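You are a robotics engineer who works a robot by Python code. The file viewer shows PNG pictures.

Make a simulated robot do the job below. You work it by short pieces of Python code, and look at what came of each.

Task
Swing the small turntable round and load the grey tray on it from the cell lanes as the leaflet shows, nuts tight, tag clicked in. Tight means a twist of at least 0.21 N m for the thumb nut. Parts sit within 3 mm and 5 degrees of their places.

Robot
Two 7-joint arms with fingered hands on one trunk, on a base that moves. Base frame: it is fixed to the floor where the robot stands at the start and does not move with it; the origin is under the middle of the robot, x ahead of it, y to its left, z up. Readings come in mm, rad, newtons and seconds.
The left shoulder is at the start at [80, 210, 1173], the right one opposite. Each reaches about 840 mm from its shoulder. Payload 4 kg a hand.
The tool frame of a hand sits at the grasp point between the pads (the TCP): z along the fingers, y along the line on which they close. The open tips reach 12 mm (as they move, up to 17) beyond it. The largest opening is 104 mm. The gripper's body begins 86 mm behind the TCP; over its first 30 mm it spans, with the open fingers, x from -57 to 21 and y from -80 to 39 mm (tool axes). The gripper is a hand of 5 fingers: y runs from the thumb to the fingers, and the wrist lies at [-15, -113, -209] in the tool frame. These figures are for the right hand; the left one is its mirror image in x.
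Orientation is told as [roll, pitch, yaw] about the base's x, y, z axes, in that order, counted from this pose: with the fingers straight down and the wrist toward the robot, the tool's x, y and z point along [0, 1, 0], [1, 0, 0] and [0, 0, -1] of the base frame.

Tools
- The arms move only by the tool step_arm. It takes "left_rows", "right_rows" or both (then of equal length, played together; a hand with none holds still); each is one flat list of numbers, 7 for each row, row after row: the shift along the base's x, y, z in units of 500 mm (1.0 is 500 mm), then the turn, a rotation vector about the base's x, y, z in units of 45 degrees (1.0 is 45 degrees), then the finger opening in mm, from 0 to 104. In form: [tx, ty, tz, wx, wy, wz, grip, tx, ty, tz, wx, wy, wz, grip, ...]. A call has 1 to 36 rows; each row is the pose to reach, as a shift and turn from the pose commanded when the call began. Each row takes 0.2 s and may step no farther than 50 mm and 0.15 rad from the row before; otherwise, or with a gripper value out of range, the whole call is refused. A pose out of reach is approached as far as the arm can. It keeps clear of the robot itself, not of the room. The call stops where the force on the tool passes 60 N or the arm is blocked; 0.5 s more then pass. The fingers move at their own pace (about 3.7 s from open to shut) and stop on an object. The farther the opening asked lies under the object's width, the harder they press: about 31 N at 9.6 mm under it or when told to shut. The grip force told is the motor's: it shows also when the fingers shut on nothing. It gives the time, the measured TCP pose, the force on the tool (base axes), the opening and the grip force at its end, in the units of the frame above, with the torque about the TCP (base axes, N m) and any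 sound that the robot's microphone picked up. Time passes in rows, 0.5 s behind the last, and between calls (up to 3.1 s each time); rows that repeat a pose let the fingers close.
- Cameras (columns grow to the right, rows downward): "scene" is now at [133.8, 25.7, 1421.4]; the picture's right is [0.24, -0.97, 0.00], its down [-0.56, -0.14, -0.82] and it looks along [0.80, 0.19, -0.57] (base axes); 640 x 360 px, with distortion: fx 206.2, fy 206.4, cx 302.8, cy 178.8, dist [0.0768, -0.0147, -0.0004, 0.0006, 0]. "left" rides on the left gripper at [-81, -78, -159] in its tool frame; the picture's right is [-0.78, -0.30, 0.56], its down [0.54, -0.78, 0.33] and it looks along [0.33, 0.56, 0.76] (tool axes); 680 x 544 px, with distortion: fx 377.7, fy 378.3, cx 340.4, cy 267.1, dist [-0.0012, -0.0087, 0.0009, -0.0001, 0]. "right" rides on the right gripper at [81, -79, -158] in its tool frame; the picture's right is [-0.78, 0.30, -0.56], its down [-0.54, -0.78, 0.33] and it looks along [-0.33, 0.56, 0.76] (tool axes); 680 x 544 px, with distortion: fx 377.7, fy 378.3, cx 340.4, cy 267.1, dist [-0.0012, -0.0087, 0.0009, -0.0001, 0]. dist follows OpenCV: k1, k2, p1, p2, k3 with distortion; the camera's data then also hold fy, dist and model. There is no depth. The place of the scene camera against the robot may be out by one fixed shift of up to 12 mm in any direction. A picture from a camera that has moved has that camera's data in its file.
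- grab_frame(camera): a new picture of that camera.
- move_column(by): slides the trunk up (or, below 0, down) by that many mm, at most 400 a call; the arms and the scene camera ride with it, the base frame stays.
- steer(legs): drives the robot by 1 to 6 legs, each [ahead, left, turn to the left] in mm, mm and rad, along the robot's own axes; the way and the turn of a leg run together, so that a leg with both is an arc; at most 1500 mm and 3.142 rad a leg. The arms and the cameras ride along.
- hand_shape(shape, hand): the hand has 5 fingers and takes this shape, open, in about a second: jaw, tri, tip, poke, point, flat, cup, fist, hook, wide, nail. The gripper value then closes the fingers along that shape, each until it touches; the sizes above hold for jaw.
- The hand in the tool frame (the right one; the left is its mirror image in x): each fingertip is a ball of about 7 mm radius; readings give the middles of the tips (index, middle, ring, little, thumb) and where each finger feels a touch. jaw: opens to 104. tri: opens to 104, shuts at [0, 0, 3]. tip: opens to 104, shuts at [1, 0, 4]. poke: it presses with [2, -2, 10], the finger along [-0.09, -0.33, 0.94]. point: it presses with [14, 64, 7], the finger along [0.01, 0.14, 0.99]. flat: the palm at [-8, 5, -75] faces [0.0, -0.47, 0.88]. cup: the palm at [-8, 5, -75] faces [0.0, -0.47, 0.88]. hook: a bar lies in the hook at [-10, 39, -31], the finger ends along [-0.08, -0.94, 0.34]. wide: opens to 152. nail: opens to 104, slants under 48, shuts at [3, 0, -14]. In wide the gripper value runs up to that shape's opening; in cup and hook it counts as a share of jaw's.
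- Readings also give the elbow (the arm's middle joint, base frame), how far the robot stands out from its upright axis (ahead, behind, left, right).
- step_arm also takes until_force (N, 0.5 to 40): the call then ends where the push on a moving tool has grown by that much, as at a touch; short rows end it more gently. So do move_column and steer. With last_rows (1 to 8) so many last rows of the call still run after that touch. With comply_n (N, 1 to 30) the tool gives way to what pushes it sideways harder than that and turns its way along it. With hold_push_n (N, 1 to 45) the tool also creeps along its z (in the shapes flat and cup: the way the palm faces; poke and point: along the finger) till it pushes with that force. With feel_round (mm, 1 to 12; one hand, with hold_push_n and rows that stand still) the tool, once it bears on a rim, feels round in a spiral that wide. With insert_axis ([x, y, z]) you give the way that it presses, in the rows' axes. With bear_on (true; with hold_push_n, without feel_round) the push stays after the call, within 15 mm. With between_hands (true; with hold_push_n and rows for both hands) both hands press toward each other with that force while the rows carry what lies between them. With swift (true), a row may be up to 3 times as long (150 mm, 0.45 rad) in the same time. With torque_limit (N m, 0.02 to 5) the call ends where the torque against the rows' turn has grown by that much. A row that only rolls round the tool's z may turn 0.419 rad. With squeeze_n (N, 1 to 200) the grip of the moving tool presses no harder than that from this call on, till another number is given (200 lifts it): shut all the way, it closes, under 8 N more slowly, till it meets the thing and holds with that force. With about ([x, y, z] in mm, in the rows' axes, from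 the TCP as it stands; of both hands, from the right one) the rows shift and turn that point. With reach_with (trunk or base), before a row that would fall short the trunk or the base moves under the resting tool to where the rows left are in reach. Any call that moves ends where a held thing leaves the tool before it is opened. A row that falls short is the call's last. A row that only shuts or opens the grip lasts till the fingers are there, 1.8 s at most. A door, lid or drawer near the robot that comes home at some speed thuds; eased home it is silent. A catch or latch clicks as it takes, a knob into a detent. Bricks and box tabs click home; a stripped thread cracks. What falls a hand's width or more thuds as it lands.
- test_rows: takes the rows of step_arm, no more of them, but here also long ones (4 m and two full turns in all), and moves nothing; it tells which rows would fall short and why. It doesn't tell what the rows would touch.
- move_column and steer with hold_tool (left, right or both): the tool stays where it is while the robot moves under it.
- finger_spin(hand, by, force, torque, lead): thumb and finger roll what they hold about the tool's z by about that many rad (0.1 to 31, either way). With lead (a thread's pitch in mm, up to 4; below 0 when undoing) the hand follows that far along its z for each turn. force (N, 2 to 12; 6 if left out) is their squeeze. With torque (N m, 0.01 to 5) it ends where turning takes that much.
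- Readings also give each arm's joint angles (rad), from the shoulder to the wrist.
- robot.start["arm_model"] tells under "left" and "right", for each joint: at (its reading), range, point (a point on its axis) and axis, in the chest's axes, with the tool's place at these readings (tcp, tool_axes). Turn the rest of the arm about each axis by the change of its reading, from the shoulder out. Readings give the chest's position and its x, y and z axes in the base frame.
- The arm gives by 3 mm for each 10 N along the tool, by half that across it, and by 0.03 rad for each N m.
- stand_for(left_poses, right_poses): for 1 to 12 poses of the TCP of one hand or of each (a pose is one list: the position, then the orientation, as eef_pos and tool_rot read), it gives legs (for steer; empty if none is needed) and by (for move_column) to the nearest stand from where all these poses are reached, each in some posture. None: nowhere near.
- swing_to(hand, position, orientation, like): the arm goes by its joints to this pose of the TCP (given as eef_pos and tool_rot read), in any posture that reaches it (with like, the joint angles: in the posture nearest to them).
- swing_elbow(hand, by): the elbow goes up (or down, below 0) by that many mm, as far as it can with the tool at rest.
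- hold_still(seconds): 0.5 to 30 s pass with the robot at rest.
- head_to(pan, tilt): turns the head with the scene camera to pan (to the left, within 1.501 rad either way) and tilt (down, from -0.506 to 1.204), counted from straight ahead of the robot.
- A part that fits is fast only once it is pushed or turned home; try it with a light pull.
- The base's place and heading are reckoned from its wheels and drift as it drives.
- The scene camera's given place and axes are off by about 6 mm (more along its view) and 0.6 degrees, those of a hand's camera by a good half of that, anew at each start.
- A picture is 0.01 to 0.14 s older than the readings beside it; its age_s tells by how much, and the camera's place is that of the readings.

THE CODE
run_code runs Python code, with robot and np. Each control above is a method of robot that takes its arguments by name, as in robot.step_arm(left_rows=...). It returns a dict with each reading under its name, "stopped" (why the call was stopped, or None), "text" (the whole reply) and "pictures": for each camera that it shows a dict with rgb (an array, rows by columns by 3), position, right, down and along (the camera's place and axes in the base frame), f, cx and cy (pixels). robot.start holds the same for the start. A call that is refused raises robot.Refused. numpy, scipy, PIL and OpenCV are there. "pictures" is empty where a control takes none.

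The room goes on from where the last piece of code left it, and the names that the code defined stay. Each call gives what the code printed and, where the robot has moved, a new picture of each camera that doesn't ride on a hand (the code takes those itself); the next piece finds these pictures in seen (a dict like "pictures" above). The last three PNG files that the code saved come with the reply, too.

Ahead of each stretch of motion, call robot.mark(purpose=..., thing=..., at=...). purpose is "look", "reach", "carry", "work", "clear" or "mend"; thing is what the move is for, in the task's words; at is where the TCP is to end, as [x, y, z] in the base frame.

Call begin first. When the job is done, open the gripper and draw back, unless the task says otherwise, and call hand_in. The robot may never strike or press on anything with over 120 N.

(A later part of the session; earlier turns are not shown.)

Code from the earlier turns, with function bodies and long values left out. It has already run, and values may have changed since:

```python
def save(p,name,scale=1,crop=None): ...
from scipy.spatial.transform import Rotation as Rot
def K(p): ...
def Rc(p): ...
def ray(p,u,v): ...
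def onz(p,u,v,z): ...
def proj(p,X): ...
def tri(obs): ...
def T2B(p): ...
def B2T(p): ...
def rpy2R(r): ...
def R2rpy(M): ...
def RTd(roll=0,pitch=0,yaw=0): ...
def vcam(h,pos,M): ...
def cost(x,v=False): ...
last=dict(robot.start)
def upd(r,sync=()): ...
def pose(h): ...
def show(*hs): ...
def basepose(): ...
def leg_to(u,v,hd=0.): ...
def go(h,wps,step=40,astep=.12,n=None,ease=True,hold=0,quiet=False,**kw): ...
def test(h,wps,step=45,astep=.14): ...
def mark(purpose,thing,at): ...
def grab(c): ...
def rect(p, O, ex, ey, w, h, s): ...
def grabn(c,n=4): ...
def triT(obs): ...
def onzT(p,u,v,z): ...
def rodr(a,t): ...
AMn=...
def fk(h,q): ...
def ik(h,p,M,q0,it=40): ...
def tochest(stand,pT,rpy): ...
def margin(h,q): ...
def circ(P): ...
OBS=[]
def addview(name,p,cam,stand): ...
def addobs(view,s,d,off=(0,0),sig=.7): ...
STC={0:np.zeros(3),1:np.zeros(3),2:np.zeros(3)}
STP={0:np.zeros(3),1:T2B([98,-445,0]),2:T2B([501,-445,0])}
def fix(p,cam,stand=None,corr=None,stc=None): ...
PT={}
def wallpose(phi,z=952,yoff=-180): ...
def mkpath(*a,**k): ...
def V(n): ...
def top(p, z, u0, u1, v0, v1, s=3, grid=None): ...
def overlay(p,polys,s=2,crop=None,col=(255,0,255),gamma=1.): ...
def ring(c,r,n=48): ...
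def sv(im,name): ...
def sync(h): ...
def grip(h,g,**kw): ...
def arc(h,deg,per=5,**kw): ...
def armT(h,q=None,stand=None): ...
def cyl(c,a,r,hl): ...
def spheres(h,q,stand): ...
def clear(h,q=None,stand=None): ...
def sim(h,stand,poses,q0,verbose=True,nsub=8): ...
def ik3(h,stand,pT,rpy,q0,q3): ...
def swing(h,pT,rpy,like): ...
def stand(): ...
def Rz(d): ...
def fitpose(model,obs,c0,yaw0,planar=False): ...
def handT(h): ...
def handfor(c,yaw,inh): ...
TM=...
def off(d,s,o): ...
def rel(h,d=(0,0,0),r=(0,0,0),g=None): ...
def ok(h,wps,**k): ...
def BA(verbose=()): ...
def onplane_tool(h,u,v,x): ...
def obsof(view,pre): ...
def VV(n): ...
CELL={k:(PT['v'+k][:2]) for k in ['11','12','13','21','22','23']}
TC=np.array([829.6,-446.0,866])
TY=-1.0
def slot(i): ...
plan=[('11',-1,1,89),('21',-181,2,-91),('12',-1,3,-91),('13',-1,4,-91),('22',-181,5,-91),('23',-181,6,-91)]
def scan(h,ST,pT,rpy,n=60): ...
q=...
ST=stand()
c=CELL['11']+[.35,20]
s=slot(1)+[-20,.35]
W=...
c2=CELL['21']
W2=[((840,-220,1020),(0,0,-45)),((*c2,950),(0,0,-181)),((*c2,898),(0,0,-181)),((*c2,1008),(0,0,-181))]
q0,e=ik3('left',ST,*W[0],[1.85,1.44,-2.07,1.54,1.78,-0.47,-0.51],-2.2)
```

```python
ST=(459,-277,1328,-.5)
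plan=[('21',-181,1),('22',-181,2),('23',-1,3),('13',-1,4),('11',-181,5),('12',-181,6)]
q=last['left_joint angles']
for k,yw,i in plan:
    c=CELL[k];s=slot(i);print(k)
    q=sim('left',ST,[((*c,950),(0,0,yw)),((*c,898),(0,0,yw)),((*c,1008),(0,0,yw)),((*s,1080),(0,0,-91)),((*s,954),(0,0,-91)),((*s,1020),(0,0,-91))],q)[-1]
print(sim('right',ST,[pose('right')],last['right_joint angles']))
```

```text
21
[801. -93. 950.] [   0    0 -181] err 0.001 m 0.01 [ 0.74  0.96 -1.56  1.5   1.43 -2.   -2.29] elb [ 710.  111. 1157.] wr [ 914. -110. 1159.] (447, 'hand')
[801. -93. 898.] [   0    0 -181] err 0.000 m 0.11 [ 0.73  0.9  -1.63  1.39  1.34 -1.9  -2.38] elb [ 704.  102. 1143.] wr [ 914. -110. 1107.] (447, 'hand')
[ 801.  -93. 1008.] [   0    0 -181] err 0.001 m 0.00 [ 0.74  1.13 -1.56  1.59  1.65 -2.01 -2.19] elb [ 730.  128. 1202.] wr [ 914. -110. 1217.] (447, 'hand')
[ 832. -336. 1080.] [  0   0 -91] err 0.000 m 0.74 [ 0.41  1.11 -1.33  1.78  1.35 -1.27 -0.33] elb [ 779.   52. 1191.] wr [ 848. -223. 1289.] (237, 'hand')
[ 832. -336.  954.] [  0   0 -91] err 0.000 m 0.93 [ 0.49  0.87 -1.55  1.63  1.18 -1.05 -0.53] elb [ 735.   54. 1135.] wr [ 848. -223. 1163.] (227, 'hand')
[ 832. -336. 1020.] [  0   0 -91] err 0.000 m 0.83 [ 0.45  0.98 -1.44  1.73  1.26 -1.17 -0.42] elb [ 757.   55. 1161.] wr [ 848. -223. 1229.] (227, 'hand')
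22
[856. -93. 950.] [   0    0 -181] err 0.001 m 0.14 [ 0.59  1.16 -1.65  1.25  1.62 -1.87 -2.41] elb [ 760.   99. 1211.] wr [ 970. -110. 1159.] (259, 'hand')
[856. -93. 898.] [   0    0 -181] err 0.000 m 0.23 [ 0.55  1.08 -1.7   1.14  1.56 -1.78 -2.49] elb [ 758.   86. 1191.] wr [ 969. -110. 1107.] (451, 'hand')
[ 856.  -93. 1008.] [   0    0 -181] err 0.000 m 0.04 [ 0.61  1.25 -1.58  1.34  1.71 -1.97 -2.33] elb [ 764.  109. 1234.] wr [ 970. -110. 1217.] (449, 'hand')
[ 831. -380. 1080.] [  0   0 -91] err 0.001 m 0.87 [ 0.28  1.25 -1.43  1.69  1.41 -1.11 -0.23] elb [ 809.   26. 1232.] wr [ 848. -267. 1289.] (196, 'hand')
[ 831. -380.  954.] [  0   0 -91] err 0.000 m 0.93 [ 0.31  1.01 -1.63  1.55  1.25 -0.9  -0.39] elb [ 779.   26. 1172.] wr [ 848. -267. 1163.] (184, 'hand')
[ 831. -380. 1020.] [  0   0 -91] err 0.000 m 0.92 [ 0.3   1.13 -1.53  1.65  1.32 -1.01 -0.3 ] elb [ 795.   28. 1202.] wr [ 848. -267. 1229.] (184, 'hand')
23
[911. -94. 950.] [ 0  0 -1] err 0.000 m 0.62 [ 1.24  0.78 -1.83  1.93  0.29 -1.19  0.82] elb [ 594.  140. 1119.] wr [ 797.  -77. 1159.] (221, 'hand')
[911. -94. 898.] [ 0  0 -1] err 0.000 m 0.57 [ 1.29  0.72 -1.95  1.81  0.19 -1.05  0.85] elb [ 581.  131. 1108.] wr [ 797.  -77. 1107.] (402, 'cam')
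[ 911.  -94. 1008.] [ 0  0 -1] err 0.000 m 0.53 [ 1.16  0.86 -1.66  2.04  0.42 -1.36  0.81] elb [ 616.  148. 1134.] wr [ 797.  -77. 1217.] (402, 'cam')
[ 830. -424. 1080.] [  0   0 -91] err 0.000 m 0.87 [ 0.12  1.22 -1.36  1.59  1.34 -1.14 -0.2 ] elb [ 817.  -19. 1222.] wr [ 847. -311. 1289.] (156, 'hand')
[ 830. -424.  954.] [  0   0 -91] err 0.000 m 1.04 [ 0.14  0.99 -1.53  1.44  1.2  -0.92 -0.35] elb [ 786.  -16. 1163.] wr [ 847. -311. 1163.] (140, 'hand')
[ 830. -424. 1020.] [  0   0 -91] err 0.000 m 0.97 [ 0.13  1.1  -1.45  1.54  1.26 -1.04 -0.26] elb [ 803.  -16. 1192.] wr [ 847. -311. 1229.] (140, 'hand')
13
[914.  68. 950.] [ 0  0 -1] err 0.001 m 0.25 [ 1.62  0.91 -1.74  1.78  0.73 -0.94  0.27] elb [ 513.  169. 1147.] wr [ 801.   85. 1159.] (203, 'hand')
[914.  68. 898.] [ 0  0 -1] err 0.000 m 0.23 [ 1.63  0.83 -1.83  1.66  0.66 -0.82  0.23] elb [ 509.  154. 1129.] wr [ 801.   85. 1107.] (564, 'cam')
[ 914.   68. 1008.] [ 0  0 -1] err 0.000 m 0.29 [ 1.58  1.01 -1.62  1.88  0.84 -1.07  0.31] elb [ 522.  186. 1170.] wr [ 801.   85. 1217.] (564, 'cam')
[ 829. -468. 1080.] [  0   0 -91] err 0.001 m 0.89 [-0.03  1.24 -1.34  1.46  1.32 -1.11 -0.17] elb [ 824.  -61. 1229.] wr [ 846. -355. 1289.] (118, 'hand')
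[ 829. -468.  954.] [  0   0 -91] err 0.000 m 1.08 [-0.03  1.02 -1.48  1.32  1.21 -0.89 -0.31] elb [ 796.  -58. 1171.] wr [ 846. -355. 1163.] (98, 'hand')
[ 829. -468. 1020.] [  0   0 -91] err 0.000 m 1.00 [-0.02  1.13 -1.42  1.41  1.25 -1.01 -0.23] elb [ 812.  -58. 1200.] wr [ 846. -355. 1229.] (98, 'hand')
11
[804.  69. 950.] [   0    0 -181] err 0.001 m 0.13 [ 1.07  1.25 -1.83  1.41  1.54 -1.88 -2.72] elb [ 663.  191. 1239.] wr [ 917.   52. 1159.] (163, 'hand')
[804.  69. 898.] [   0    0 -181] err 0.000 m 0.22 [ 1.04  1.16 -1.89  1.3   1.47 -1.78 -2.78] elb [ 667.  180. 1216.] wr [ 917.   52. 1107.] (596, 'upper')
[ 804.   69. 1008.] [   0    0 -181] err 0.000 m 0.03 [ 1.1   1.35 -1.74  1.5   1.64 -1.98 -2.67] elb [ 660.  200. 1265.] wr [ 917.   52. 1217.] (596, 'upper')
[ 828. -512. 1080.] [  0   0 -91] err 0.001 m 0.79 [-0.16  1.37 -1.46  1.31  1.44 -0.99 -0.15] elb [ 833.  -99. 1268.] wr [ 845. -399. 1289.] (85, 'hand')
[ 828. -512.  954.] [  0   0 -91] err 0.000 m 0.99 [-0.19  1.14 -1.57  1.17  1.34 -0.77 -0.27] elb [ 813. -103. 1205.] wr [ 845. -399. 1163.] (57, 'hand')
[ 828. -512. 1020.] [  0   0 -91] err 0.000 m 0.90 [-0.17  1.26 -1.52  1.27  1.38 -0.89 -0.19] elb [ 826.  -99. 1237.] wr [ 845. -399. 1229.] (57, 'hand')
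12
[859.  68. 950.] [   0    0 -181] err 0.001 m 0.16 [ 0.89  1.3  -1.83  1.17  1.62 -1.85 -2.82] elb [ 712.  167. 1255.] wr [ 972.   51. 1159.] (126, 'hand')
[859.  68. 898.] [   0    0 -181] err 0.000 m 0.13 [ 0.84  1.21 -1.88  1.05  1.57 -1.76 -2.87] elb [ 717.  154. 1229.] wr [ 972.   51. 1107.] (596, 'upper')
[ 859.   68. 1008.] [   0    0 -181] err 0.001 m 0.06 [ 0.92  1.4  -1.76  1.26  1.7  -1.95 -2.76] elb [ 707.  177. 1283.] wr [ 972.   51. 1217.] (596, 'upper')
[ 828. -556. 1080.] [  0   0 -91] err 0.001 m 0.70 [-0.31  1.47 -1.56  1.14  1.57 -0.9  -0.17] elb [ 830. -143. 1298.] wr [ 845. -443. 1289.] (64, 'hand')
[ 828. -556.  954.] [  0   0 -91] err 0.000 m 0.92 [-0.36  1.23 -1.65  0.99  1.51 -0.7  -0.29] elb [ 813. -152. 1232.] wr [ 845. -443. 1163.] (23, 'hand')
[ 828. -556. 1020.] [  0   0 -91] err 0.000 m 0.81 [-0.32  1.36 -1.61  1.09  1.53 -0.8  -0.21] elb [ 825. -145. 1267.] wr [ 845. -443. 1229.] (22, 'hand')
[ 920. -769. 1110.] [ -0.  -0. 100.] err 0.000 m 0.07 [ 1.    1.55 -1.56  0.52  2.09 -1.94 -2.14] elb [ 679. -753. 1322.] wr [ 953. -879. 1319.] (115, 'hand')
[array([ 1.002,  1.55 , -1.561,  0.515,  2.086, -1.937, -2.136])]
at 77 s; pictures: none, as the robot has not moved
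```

```python
mark('reach','cell',(801,-106,898))
u0,v0,h0=basepose()
r=upd(robot.steer(legs=[leg_to(u0-38,v0+170,h0)],hold_tool='right'),sync=['left','right']);show('left','right');print(stand())
STC[3]=np.zeros(3);STP[3]=T2B([*basepose()[:2],0]);REF=3
A9=grabn('left',3);addview('A9',A9,'left',3);save(A9,'a.png',2)
B9=grabn('right',3);addview('B9',B9,'right',3);save(B9,'b.png',2)
S7=grabn('scene',3);addview('S7',S7,'scene',3);save(S7,'c.png',4,(140,130,540,330))
```

```text
t 80.8 stopped None []
left T [ 760.    -8.3 1064. ] [  0.2   0.2 -31.4] F(T) [-0.   0.2  0.2] M [ 0.04 -0.02  0.01] w 43.0 gf 0.0 q [1.864, 0.223, -1.101, 2.367, 0.932, -2.011, -0.674] elb [ 511.  -19. 1034.]
right T [ 919.2 -772.7 1109.5] [-0.2 -0.2 99.9] F(T) [-0.1 -0.2  0.4] M [0.01 0.03 0.04] w 42.9 gf 0.1 q [1.023, 1.56, -1.58, 0.541, 2.11, -1.937, -2.14] elb [ 679. -759. 1325.]
(np.float64(461.3647622722109), np.float64(-280.2110054224728), np.float64(1325.6), np.float64(-0.6134070592584587))
at 81 s; pictures: scene, a.png, b.png, c.png
```

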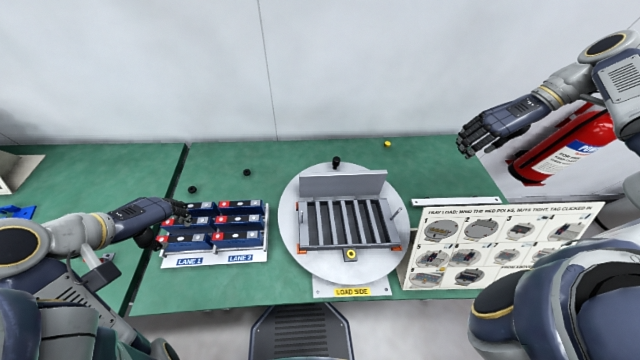

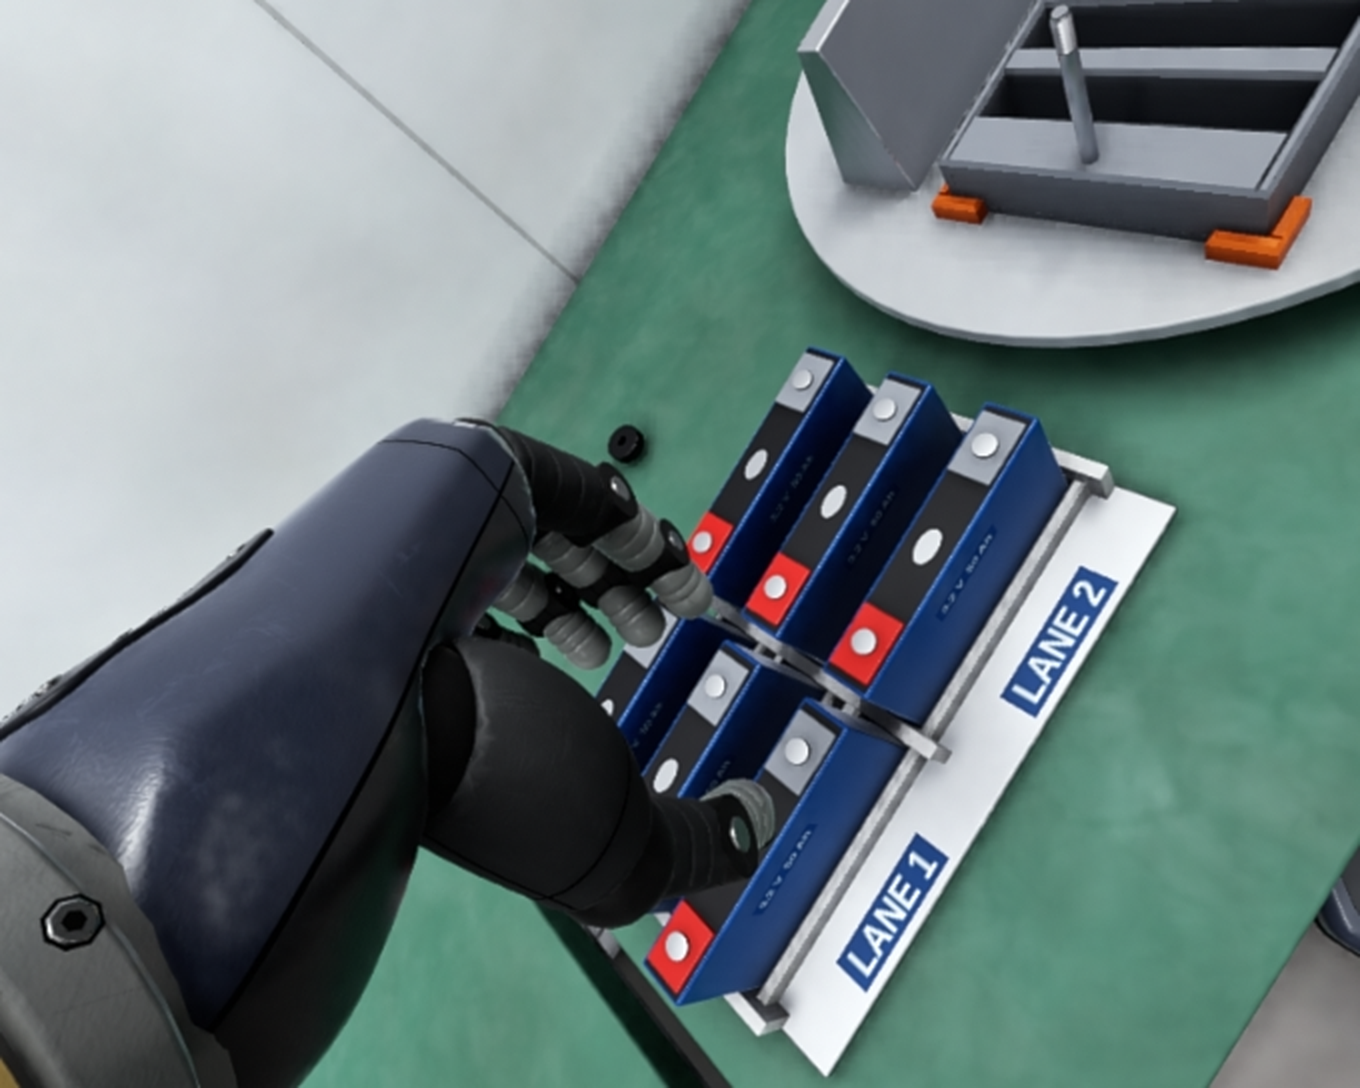

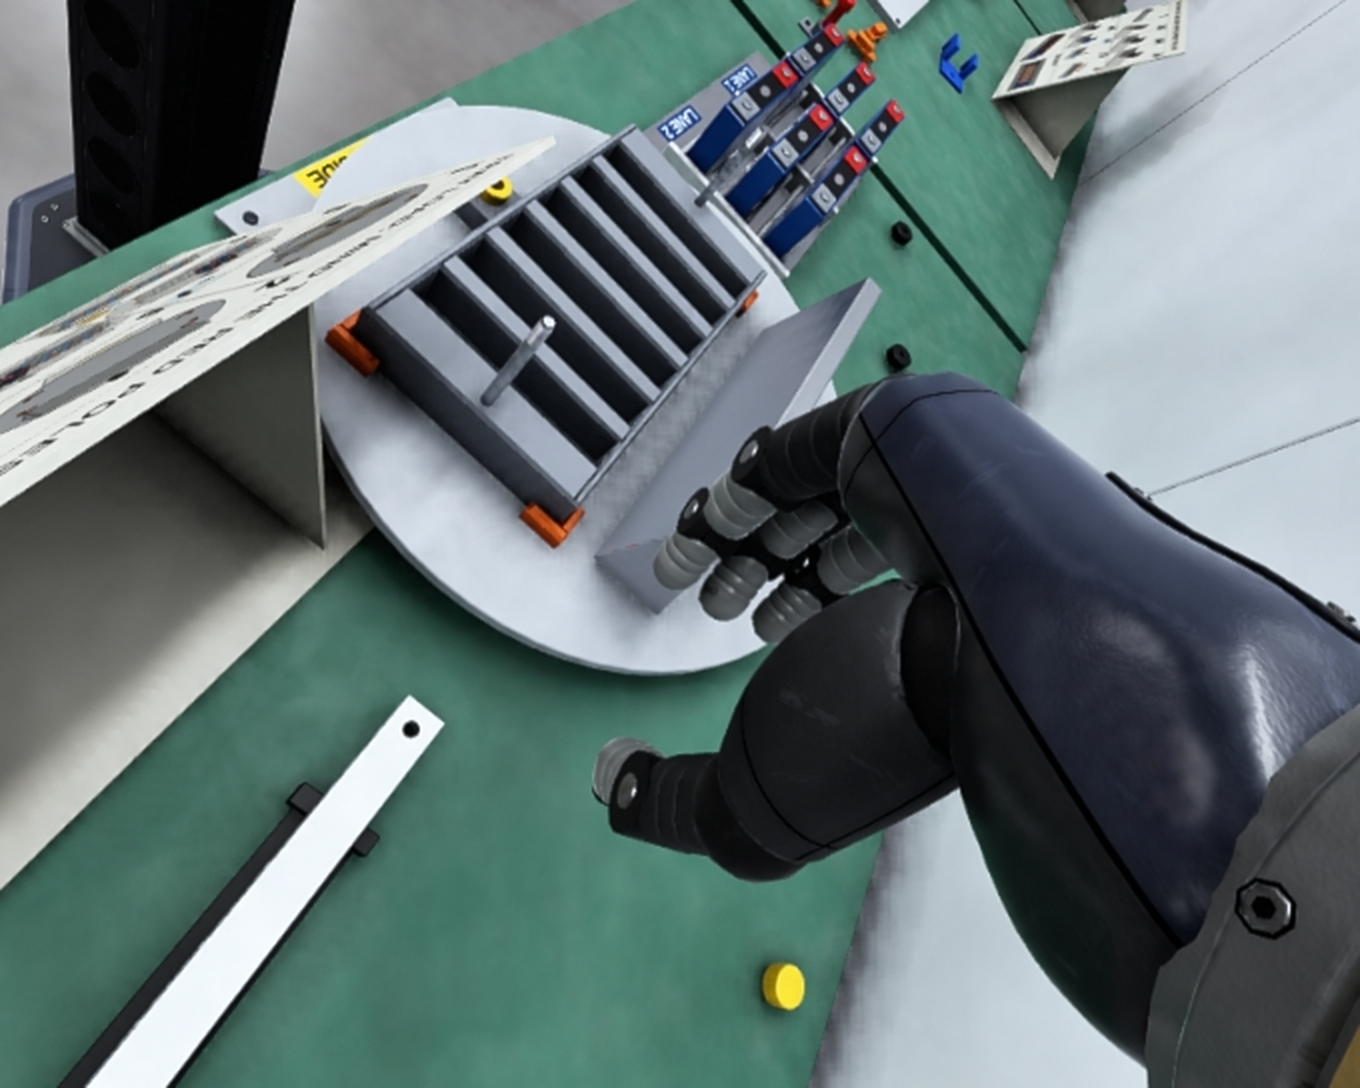

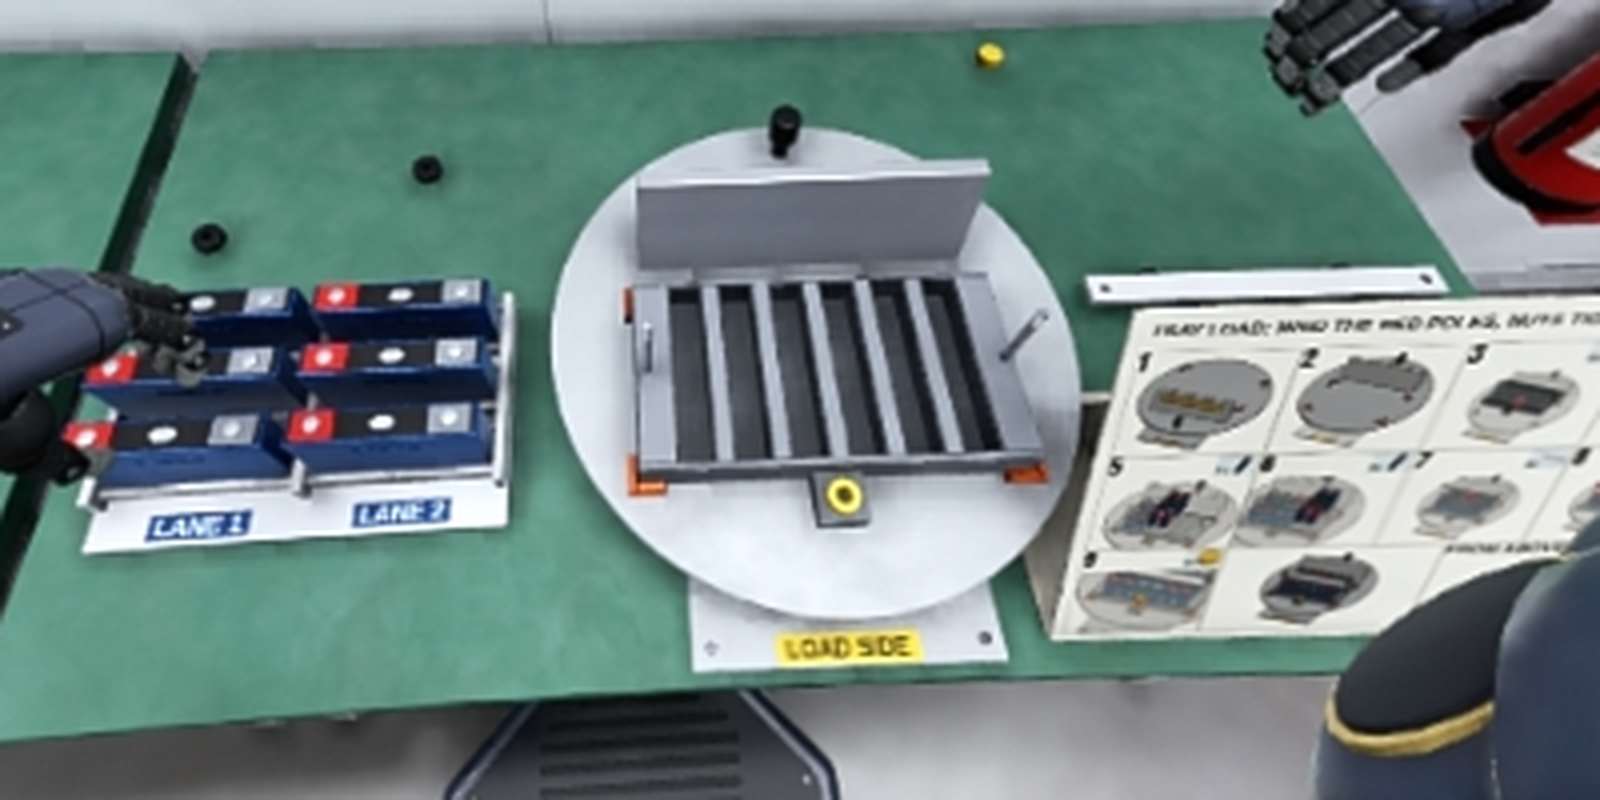

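```python
addobs('A9',2,dict(nut1=(626,443),g23=(802,379),g22=(883,408),g21=(985,444),v23=(756,463),v22=(833,501),v21=(927,546),p23=(701,541),p22=(774,587),p21=(862,641),g12=(715,686),g11=(796,750),v12=(665,775),p11=(676,946),lnFR=(1177,509),lnFL=(827,1075),TstR=(1060,12),TtrFR=(939,164),TtrBR=(1275,193)),sig=.45)
addobs('B9',2,dict(scR=(250,218),bFR=(214,213),bFL=(449,98),lfTL=(554,138),nut1=(898,357),nut2=(901,234),tag=(783,986),hL=(411,729),v21=(766,91),v22=(806,136),v23=(841,178),TstL=(548,322),TtrBL=(361,307),TtrFL=(579,505),TtrFR=(766,272),TtrBR=(633,124),TstR=(760,134)),sig=.5)
addobs('S7',4,dict(nut1=(427,169),nut2=(209,238),tag=(989,55),hL=(1105,289),hR=(1426,279),lfTL=(1134,309),lfBL=(1052,638),scL=(711,649),scR=(985,637),bFL=(694,671),bFR=(1008,659),Tsock=(844,494),TstL=(1043,313),lnFL=(82,553),lnFR=(507,525),v11=(162,434),v21=(380,422),v22=(391,355),v23=(400,295),p11=(87,436),g11=(231,429),p21=(310,424),g21=(448,418),p22=(324,356),g22=(455,351),p23=(337,295),g23=(461,291),g12=(249,359),g13=(265,299),TtrBR=(636,464),TtrBL=(1047,451),TtrFR=(635,285),TtrFL=(985,274)),off=(140,130),sig=.45)
BA(('T','v','g','p','nut','h','tag','lfTL'));print(STC)
x,e=fitpose({k:np.array(v)*.993 for k,v in TM.items()},[(VV(n),1,obsof(n,'T')) for n in ['A8','B8','S6','A9','B9','S7']],[830,-446,866],179,planar=.01);print(x,e)
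TC=x[:3].copy();TY=x[5]-180
def cellpos(k): return np.mean([PT[a+k][:2] for a in 'vgp'],0) if 'p'+k in PT else PT['v'+k][:2]
c=cellpos('21')+[.2,13];print(c)
W=[((800,-60,1010),(0,0,-110),38),((*c,940),(0,0,-181),35)]
ok('left',W+[((*c,898),None),((*c,1008),None)])
mark('reach','cell',(*c,898))
go('left',W,astep=.14)
C1=grabn('left',2);addview('C1',C1,'left',3);save(C1,'a.png',2)
```

```text
scene [ 2.4  2.1  1.4 -2.   7.4 -1.3] +- [1.  1.5 1.4 1.7 1.4 1.2]
left [-2.5 -6.2 -1.4  1.8 -1.9 -3.6] +- [1.  0.8 1.2 1.2 1.2 1.1]
right [ 0.6  1.9 -0.1 -2.3  6.1 -4.2] +- [0.9 0.7 1.2 1.2 1.  1.1]
nut1 [1107.1  -84.3  814.1] [1.1 0.9 1.8]
tag [1230.1 -728.5  816.4] [1.  0.8 1.7]
lfTL [ 785.9 -602.5 1067.4] [0.6 0.7 1.5]
v23 [911.1 -97.4 903. ] [0.9 0.7 1.7]
v22 [857.  -96.3 901.7] [0.9 0.7 1.7]
v21 [801.8 -95.5 902. ] [0.8 0.7 1.7]
v13 [915.4  64.7 901.2] [1.2 1.  1.8]
v12 [860.1  65.2 902. ] [1.1 0.9 1.8]
v11 [805.1  66.2 902.6] [1.1 1.  1.8]
nut2 [1034.9  123.9  812.9] [1.4 1.4 2.1]
hL [ 919.2 -744.2  826.6] [0.8 0.7 1.8]
hR [  913.5 -1037.2   825.3] [1.1 1.3 2.1]
g21 [ 800.6 -147.5  906.5] [0.8 0.7 1.7]
g22 [ 856.3 -148.3  905.5] [0.9 0.7 1.8]
g23 [ 910.3 -149.4  905.8] [0.9 0.7 1.7]
p21 [803.1 -43.3 906.4] [0.9 0.7 1.7]
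p22 [858.  -44.3 906.5] [0.9 0.8 1.7]
g13 [913.4  11.5 906.3] [1.  0.9 1.8]
g12 [859.   13.2 905.7] [1.  0.8 1.8]
p23 [912.8 -45.7 906.6] [1.  0.8 1.7]
g11 [804.2  14.1 906. ] [1.  0.8 1.8]
p13 [914.7 116.2 907.1] [1.4 1.2 1.9]
TstL [ 826.1 -594.1  981.3] [0.7 0.9 1.7]
TtrBL [ 745.8 -603.3  896.7] [0.8 1.1 2. ]
TtrFL [ 906.3 -603.7  896.2] [0.8 1.  2. ]
TtrFR [ 911.4 -294.   896.1] [0.8 0.8 1.7]
TtrBR [ 752.1 -292.5  896.4] [0.8 0.8 1.7]
TstR [ 833.2 -304.6  978.3] [0.7 0.8 1.6]
Tr1c [ 902.1 -545.   896. ] [0.8 0.9 1.7]
Tr1d [ 901.5 -531.8  897.7] [0.8 0.9 1.7]
Tsock [ 728.9 -447.   886.3] [1.9 1.5 7.9]
p11 [809.8 122.2 898.9] [3.4 3.8 7.3]
rms 0.79 big [('A1', 'lfTL', [-0.4, -3.9]), ('A1', 'knob', [-4.1, -0.6]), ('A9', 'TtrBR', [-6.2, 0.2]), ('B5', 'lnFL', [-3.8, -0.0]), ('B8', 'v22', [-3.2, 0.0]), ('B8', 'TstR', [3.2, -0.4]), ('P2L', 'wTL', [3.0, 0.4]), ('P3s', 'knob', [-0.8, -3.7]), ('S7', 'TtrBR', [1.7, 4.3]), ('S7', 'TtrBL', [0.4, 3.7])]
{0: array([  1.232,   6.727, -13.398]), 1: array([-3.947, -0.235, -7.979]), 2: array([ 0.62 , -2.126, -2.274]), 3: array([0., 0., 0.])}
[ 829.245 -449.054  865.882    0.081    0.002  178.944] 1.0238550865158287
[802.055 -82.441]
t 85.3 stopped None []
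left T [801.7 -83.2 941.3] [ -0.1  -0.2 178.9] F(T) [ 0.5 -0.1 -0.2] M [ 0.04 -0.01  0.03] w 33.9 gf 0.0 q [0.764, 1.166, -1.798, 1.513, 1.642, -1.782, -2.313] elb [ 736.  136. 1212.]
at 85 s; pictures: scene, a.png
```

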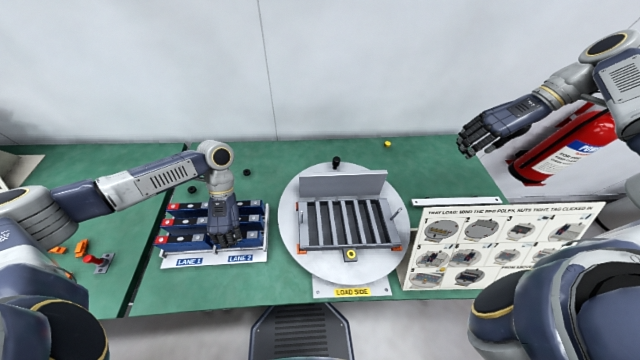

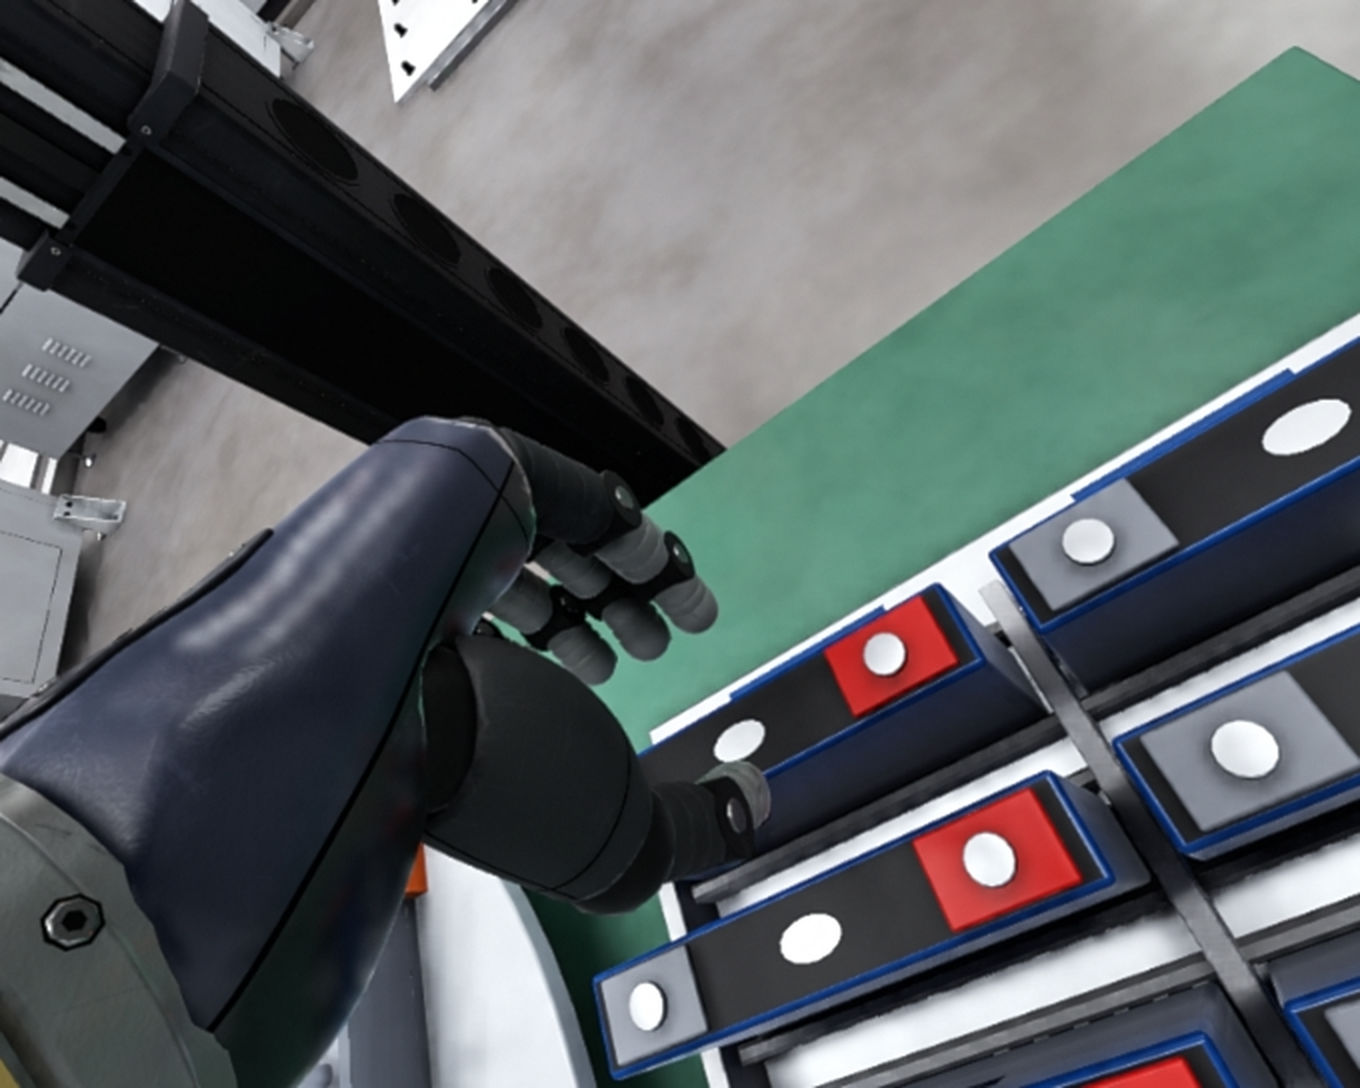

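```python
addobs('C1',2,dict(v21=(739,740),p21=(886,652),v22=(810,938),p22=(992,858),g22=(644,1005),g11=(1091,539),v11=(1305,426),g12=(1250,746)),sig=.45)
OBS[:]=[o for o in OBS if (o[0],o[1]) not in [('A9','TtrBR'),('S7','TtrBR'),('S7','TtrBL'),('A1','knob'),('P3s','knob')]]
BA(('v','g','p','Tst'))
x,e=fitpose({k:np.array(v)*.993 for k,v in TM.items()},[(VV(n),1,obsof(n,'T')) for n in ['A8','B8','S6','A9','B9','S7']],[830,-446,866],179,planar=.01);print(x,e)
TC=x[:3].copy();TY=x[5]-180
sv(top(VV('C1'),PT['v22'][2],770,900,-180,90,5,10),'a.png')
```

```text
scene [ 2.   1.9  0.9 -2.1  7.5 -1.5] +- [1.  1.5 1.4 1.7 1.3 1.1]
left [-2.9 -5.2 -1.6  3.1 -1.7 -4. ] +- [1.  0.7 1.2 1.2 1.1 1.1]
right [ 0.7  1.7 -0.1 -2.4  6.1 -4.3] +- [0.9 0.7 1.2 1.2 1.  1. ]
v23 [910.9 -96.5 902.9] [0.7 0.6 1.7]
v22 [856.8 -95.5 901.7] [0.5 0.5 1.7]
v21 [801.7 -94.6 901.7] [0.5 0.5 1.7]
v13 [915.3  65.9 900.9] [0.8 0.8 1.8]
v12 [860.   66.6 901.6] [0.8 0.7 1.8]
v11 [805.   66.9 902. ] [0.6 0.6 1.7]
g21 [ 800.3 -146.6  906.5] [0.6 0.5 1.7]
g22 [ 855.5 -147.6  906.8] [0.5 0.5 1.7]
g23 [ 910.1 -148.5  906. ] [0.7 0.5 1.7]
p21 [802.9 -42.2 906.1] [0.5 0.5 1.7]
p22 [857.9 -43.1 906.1] [0.5 0.5 1.7]
g13 [913.3  12.6 906. ] [0.7 0.7 1.7]
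g12 [859.   14.9 905. ] [0.6 0.5 1.7]
p23 [912.7 -44.7 906.4] [0.7 0.6 1.7]
g11 [804.   15.7 905.5] [0.6 0.5 1.7]
p13 [914.6 117.5 906.8] [1.1 1.  1.9]
TstL [ 826.1 -593.6  981.2] [0.6 0.9 1.7]
TstR [ 833.  -303.9  978.3] [0.6 0.7 1.6]
p11 [810.2 124.4 897.1] [3.3 3.7 7.2]
rms 0.72 big [('A1', 'lfTL', [-0.3, -4.6]), ('B5', 'lnFL', [-3.8, -0.1]), ('B8', 'v22', [-3.0, -0.2]), ('B8', 'TstR', [3.2, -0.6]), ('P2L', 'wTL', [3.0, 0.2])]
[ 829.194 -448.424  865.852    0.054    0.015  178.927] 0.9429934138068886
at 85 s; pictures: a.png
```

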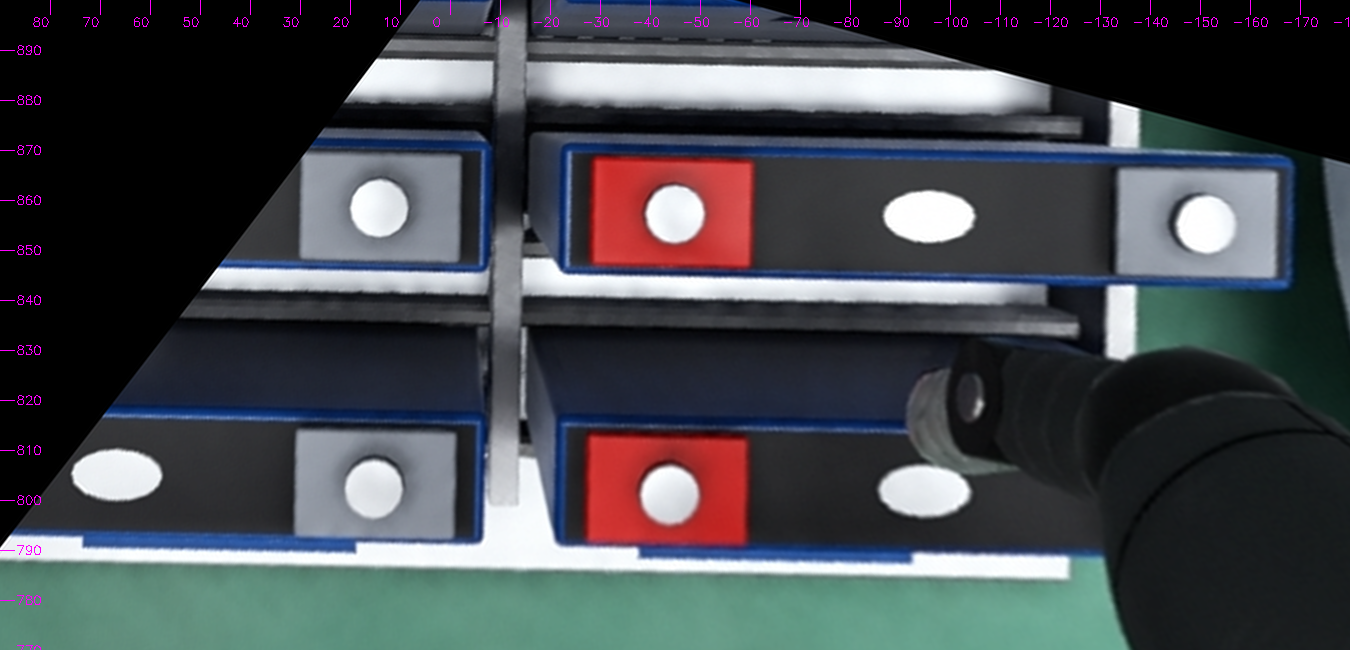

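```python
c=PT['v21'][:2]+[.25,14]
sync('left')
go('left',[((*c,896.5),(0,0,-181.1),34)],step=20)
grip('left',0,hold=1,squeeze_n=200)
C2=grabn('left',2);save(C2,'a.png',1.5);HP2=handT('left')
mark('carry','cell',(*(slot(1)+[-14,0]),953))
go('left',[((*c,1006),None)],step=30,hold=0)
C3=grabn('left',2);save(C3,'b.png',1.5)
```

```text
t 86.6 stopped None []
left T [802.2 -80.6 893.7] [  0.1  -0.2 178.9] F(T) [ 0.5 -0.1 -0.4] M [ 0.01 -0.   -0.01] w 33.4 gf 0.2 q [0.75, 1.087, -1.85, 1.41, 1.564, -1.719, -2.388] elb [ 728.  129. 1190.]
t 87.9 stopped None []
left T [801.7 -80.3 896. ] [  0.1  -0.2 178.9] F(T) [-0.7 -2.3  0.4] M [-0.03  0.03  0.03] w 17.5 gf 31.1 q [0.75, 1.086, -1.85, 1.41, 1.566, -1.717, -2.388] elb [ 728.  129. 1190.]
   left_touch [[-9.0, 11.7, 4.5], [11.1, 13.1, 3.9], [26.9, 12.8, 0.8], None, [-1.0, -14.1, 2.6]]
t 89.9 stopped None []
left T [ 802.9  -79.8 1003.2] [ -0.1  -0.2 179. ] F(T) [ 0.3  1.  -8.6] M [0.09 0.01 0.01] w 17.0 gf 30.9 q [0.766, 1.367, -1.787, 1.614, 1.85, -1.785, -2.253] elb [ 745.  147. 1270.]
   left_touch [[-8.6, 13.1, 3.9], [11.2, 13.6, 4.5], [26.5, 11.8, 0.0], None, [-2.1, -12.9, 2.2]]
at 90 s; pictures: scene, a.png, b.png
```

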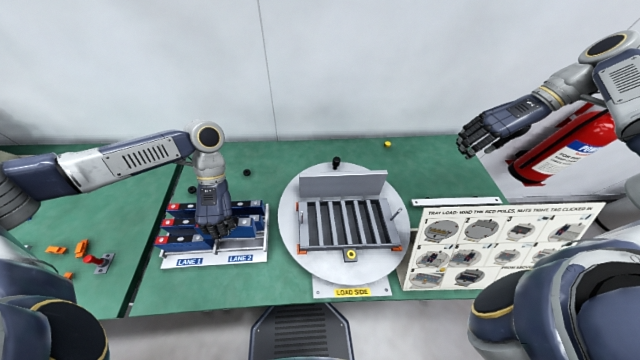

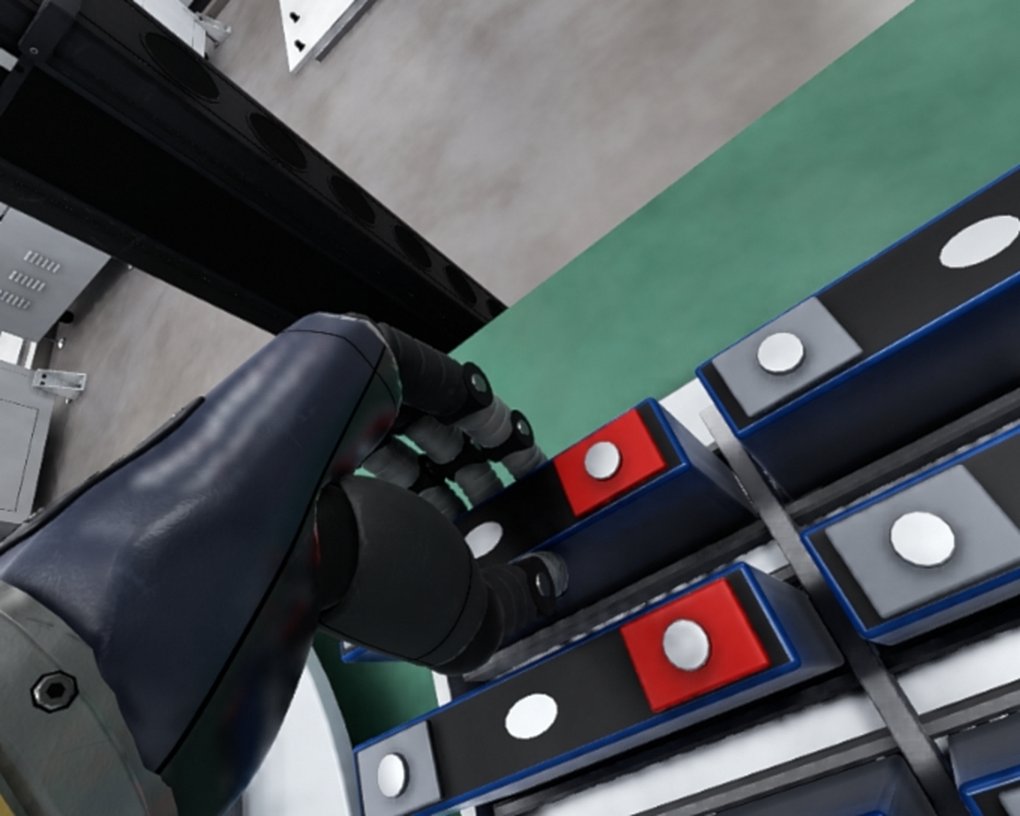

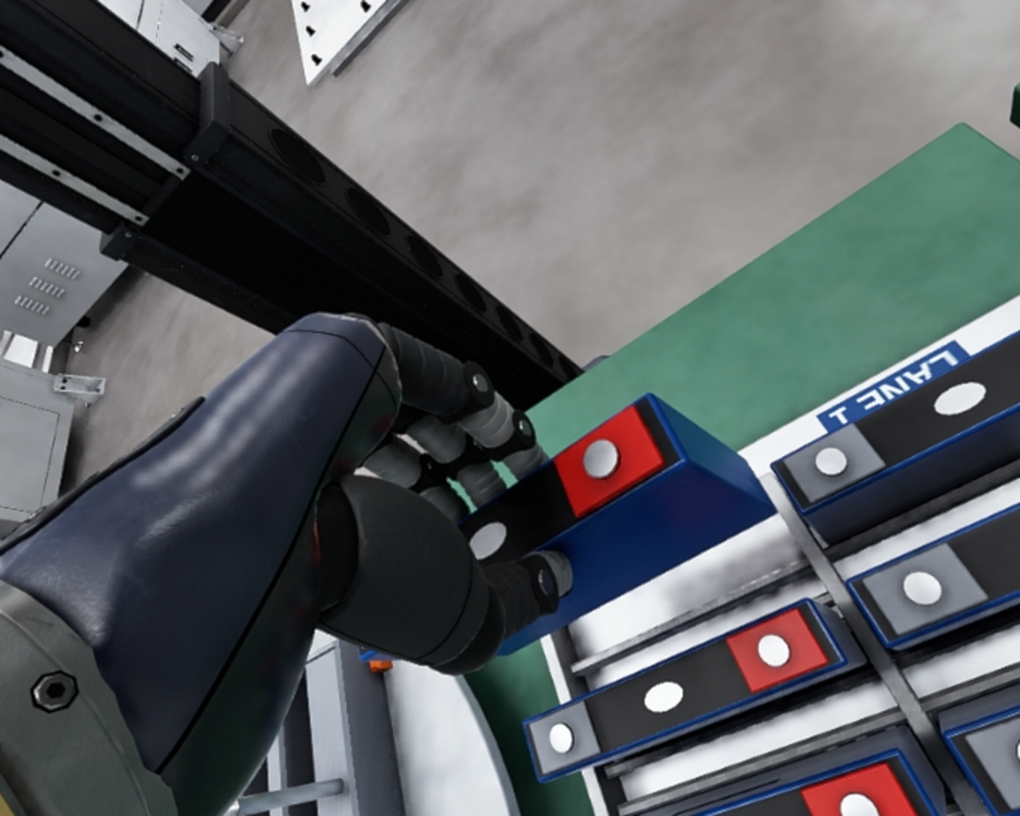

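```python
CM=dict(v=(0,0,.3),p=(52,0,4.5),q1=(35,11,1),q2=(67.5,11,1),q3=(67.5,-11,1),q4=(35,-11,1),t1=(73,12.6,-.5),t2=(73,-12.6,-.5),b1=(73.3,12.8,-90),b2=(73.3,-12.8,-90),t3=(-73,-12.6,-.5),t4=(-73,12.6,-.5),b3=(-73.3,-12.8,-90),b4=(-73.3,12.8,-90),g=(-52,0,4.5))
o3=dict(v=(488,539),p=(601,457),q1=(553,459),q2=(637,406),q3=(664,466),q4=(577,517),t1=(650,394),t2=(687,459),b2=(777,510),b1=(749,462),t3=(361,657))
o2=dict(v=(483,540),p=(603,458),q1=(553,461),q2=(639,409),q3=(666,466),q4=(576,516),t1=(652,398),t2=(688,461),t3=(342,657))
print(fitpose(CM,[(fix(C2,'left'),1.5,o2)],[802,-95,902],89))
x,e=fitpose(CM,[(fix(C3,'left'),1.5,o3)],[802,-95,1010],89);print(x,e)
def boxlines(x,a=73.5,b=13,h=90):
    R_=Rot.from_euler('xyz',x[3:],degrees=True).as_matrix();q=np.array([(a,b),(a,-b),(-a,-b),(-a,b),(a,b)])
    return [np.c_[q,np.full(5,z)]@R_.T+x[:3] for z in(0,-h)]+[np.array([(*p,0),(*p,-h)])@R_.T+x[:3] for p in q[:4]]
C4=grabn('left',2);sv(overlay(fix(C4,'left'),boxlines(x),3,(200,220,560,480)),'a.png')
sv(overlay(fix(grabn('scene',3),'scene'),boxlines(x),8,(160,190,280,290)),'b.png')
sv(overlay(fix(grabn('right',3),'right'),boxlines(x),6,(320,0,480,120)),'c.png')
```

```text
(array([800.549, -96.686, 898.671,  -5.072,   0.398,  89.078]), np.float64(0.6401880710293172))
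[ 801.038  -95.301 1006.435   -1.291   -4.451   88.82 ] 1.1469919260019787
at 90 s; pictures: a.png, b.png, c.png
```

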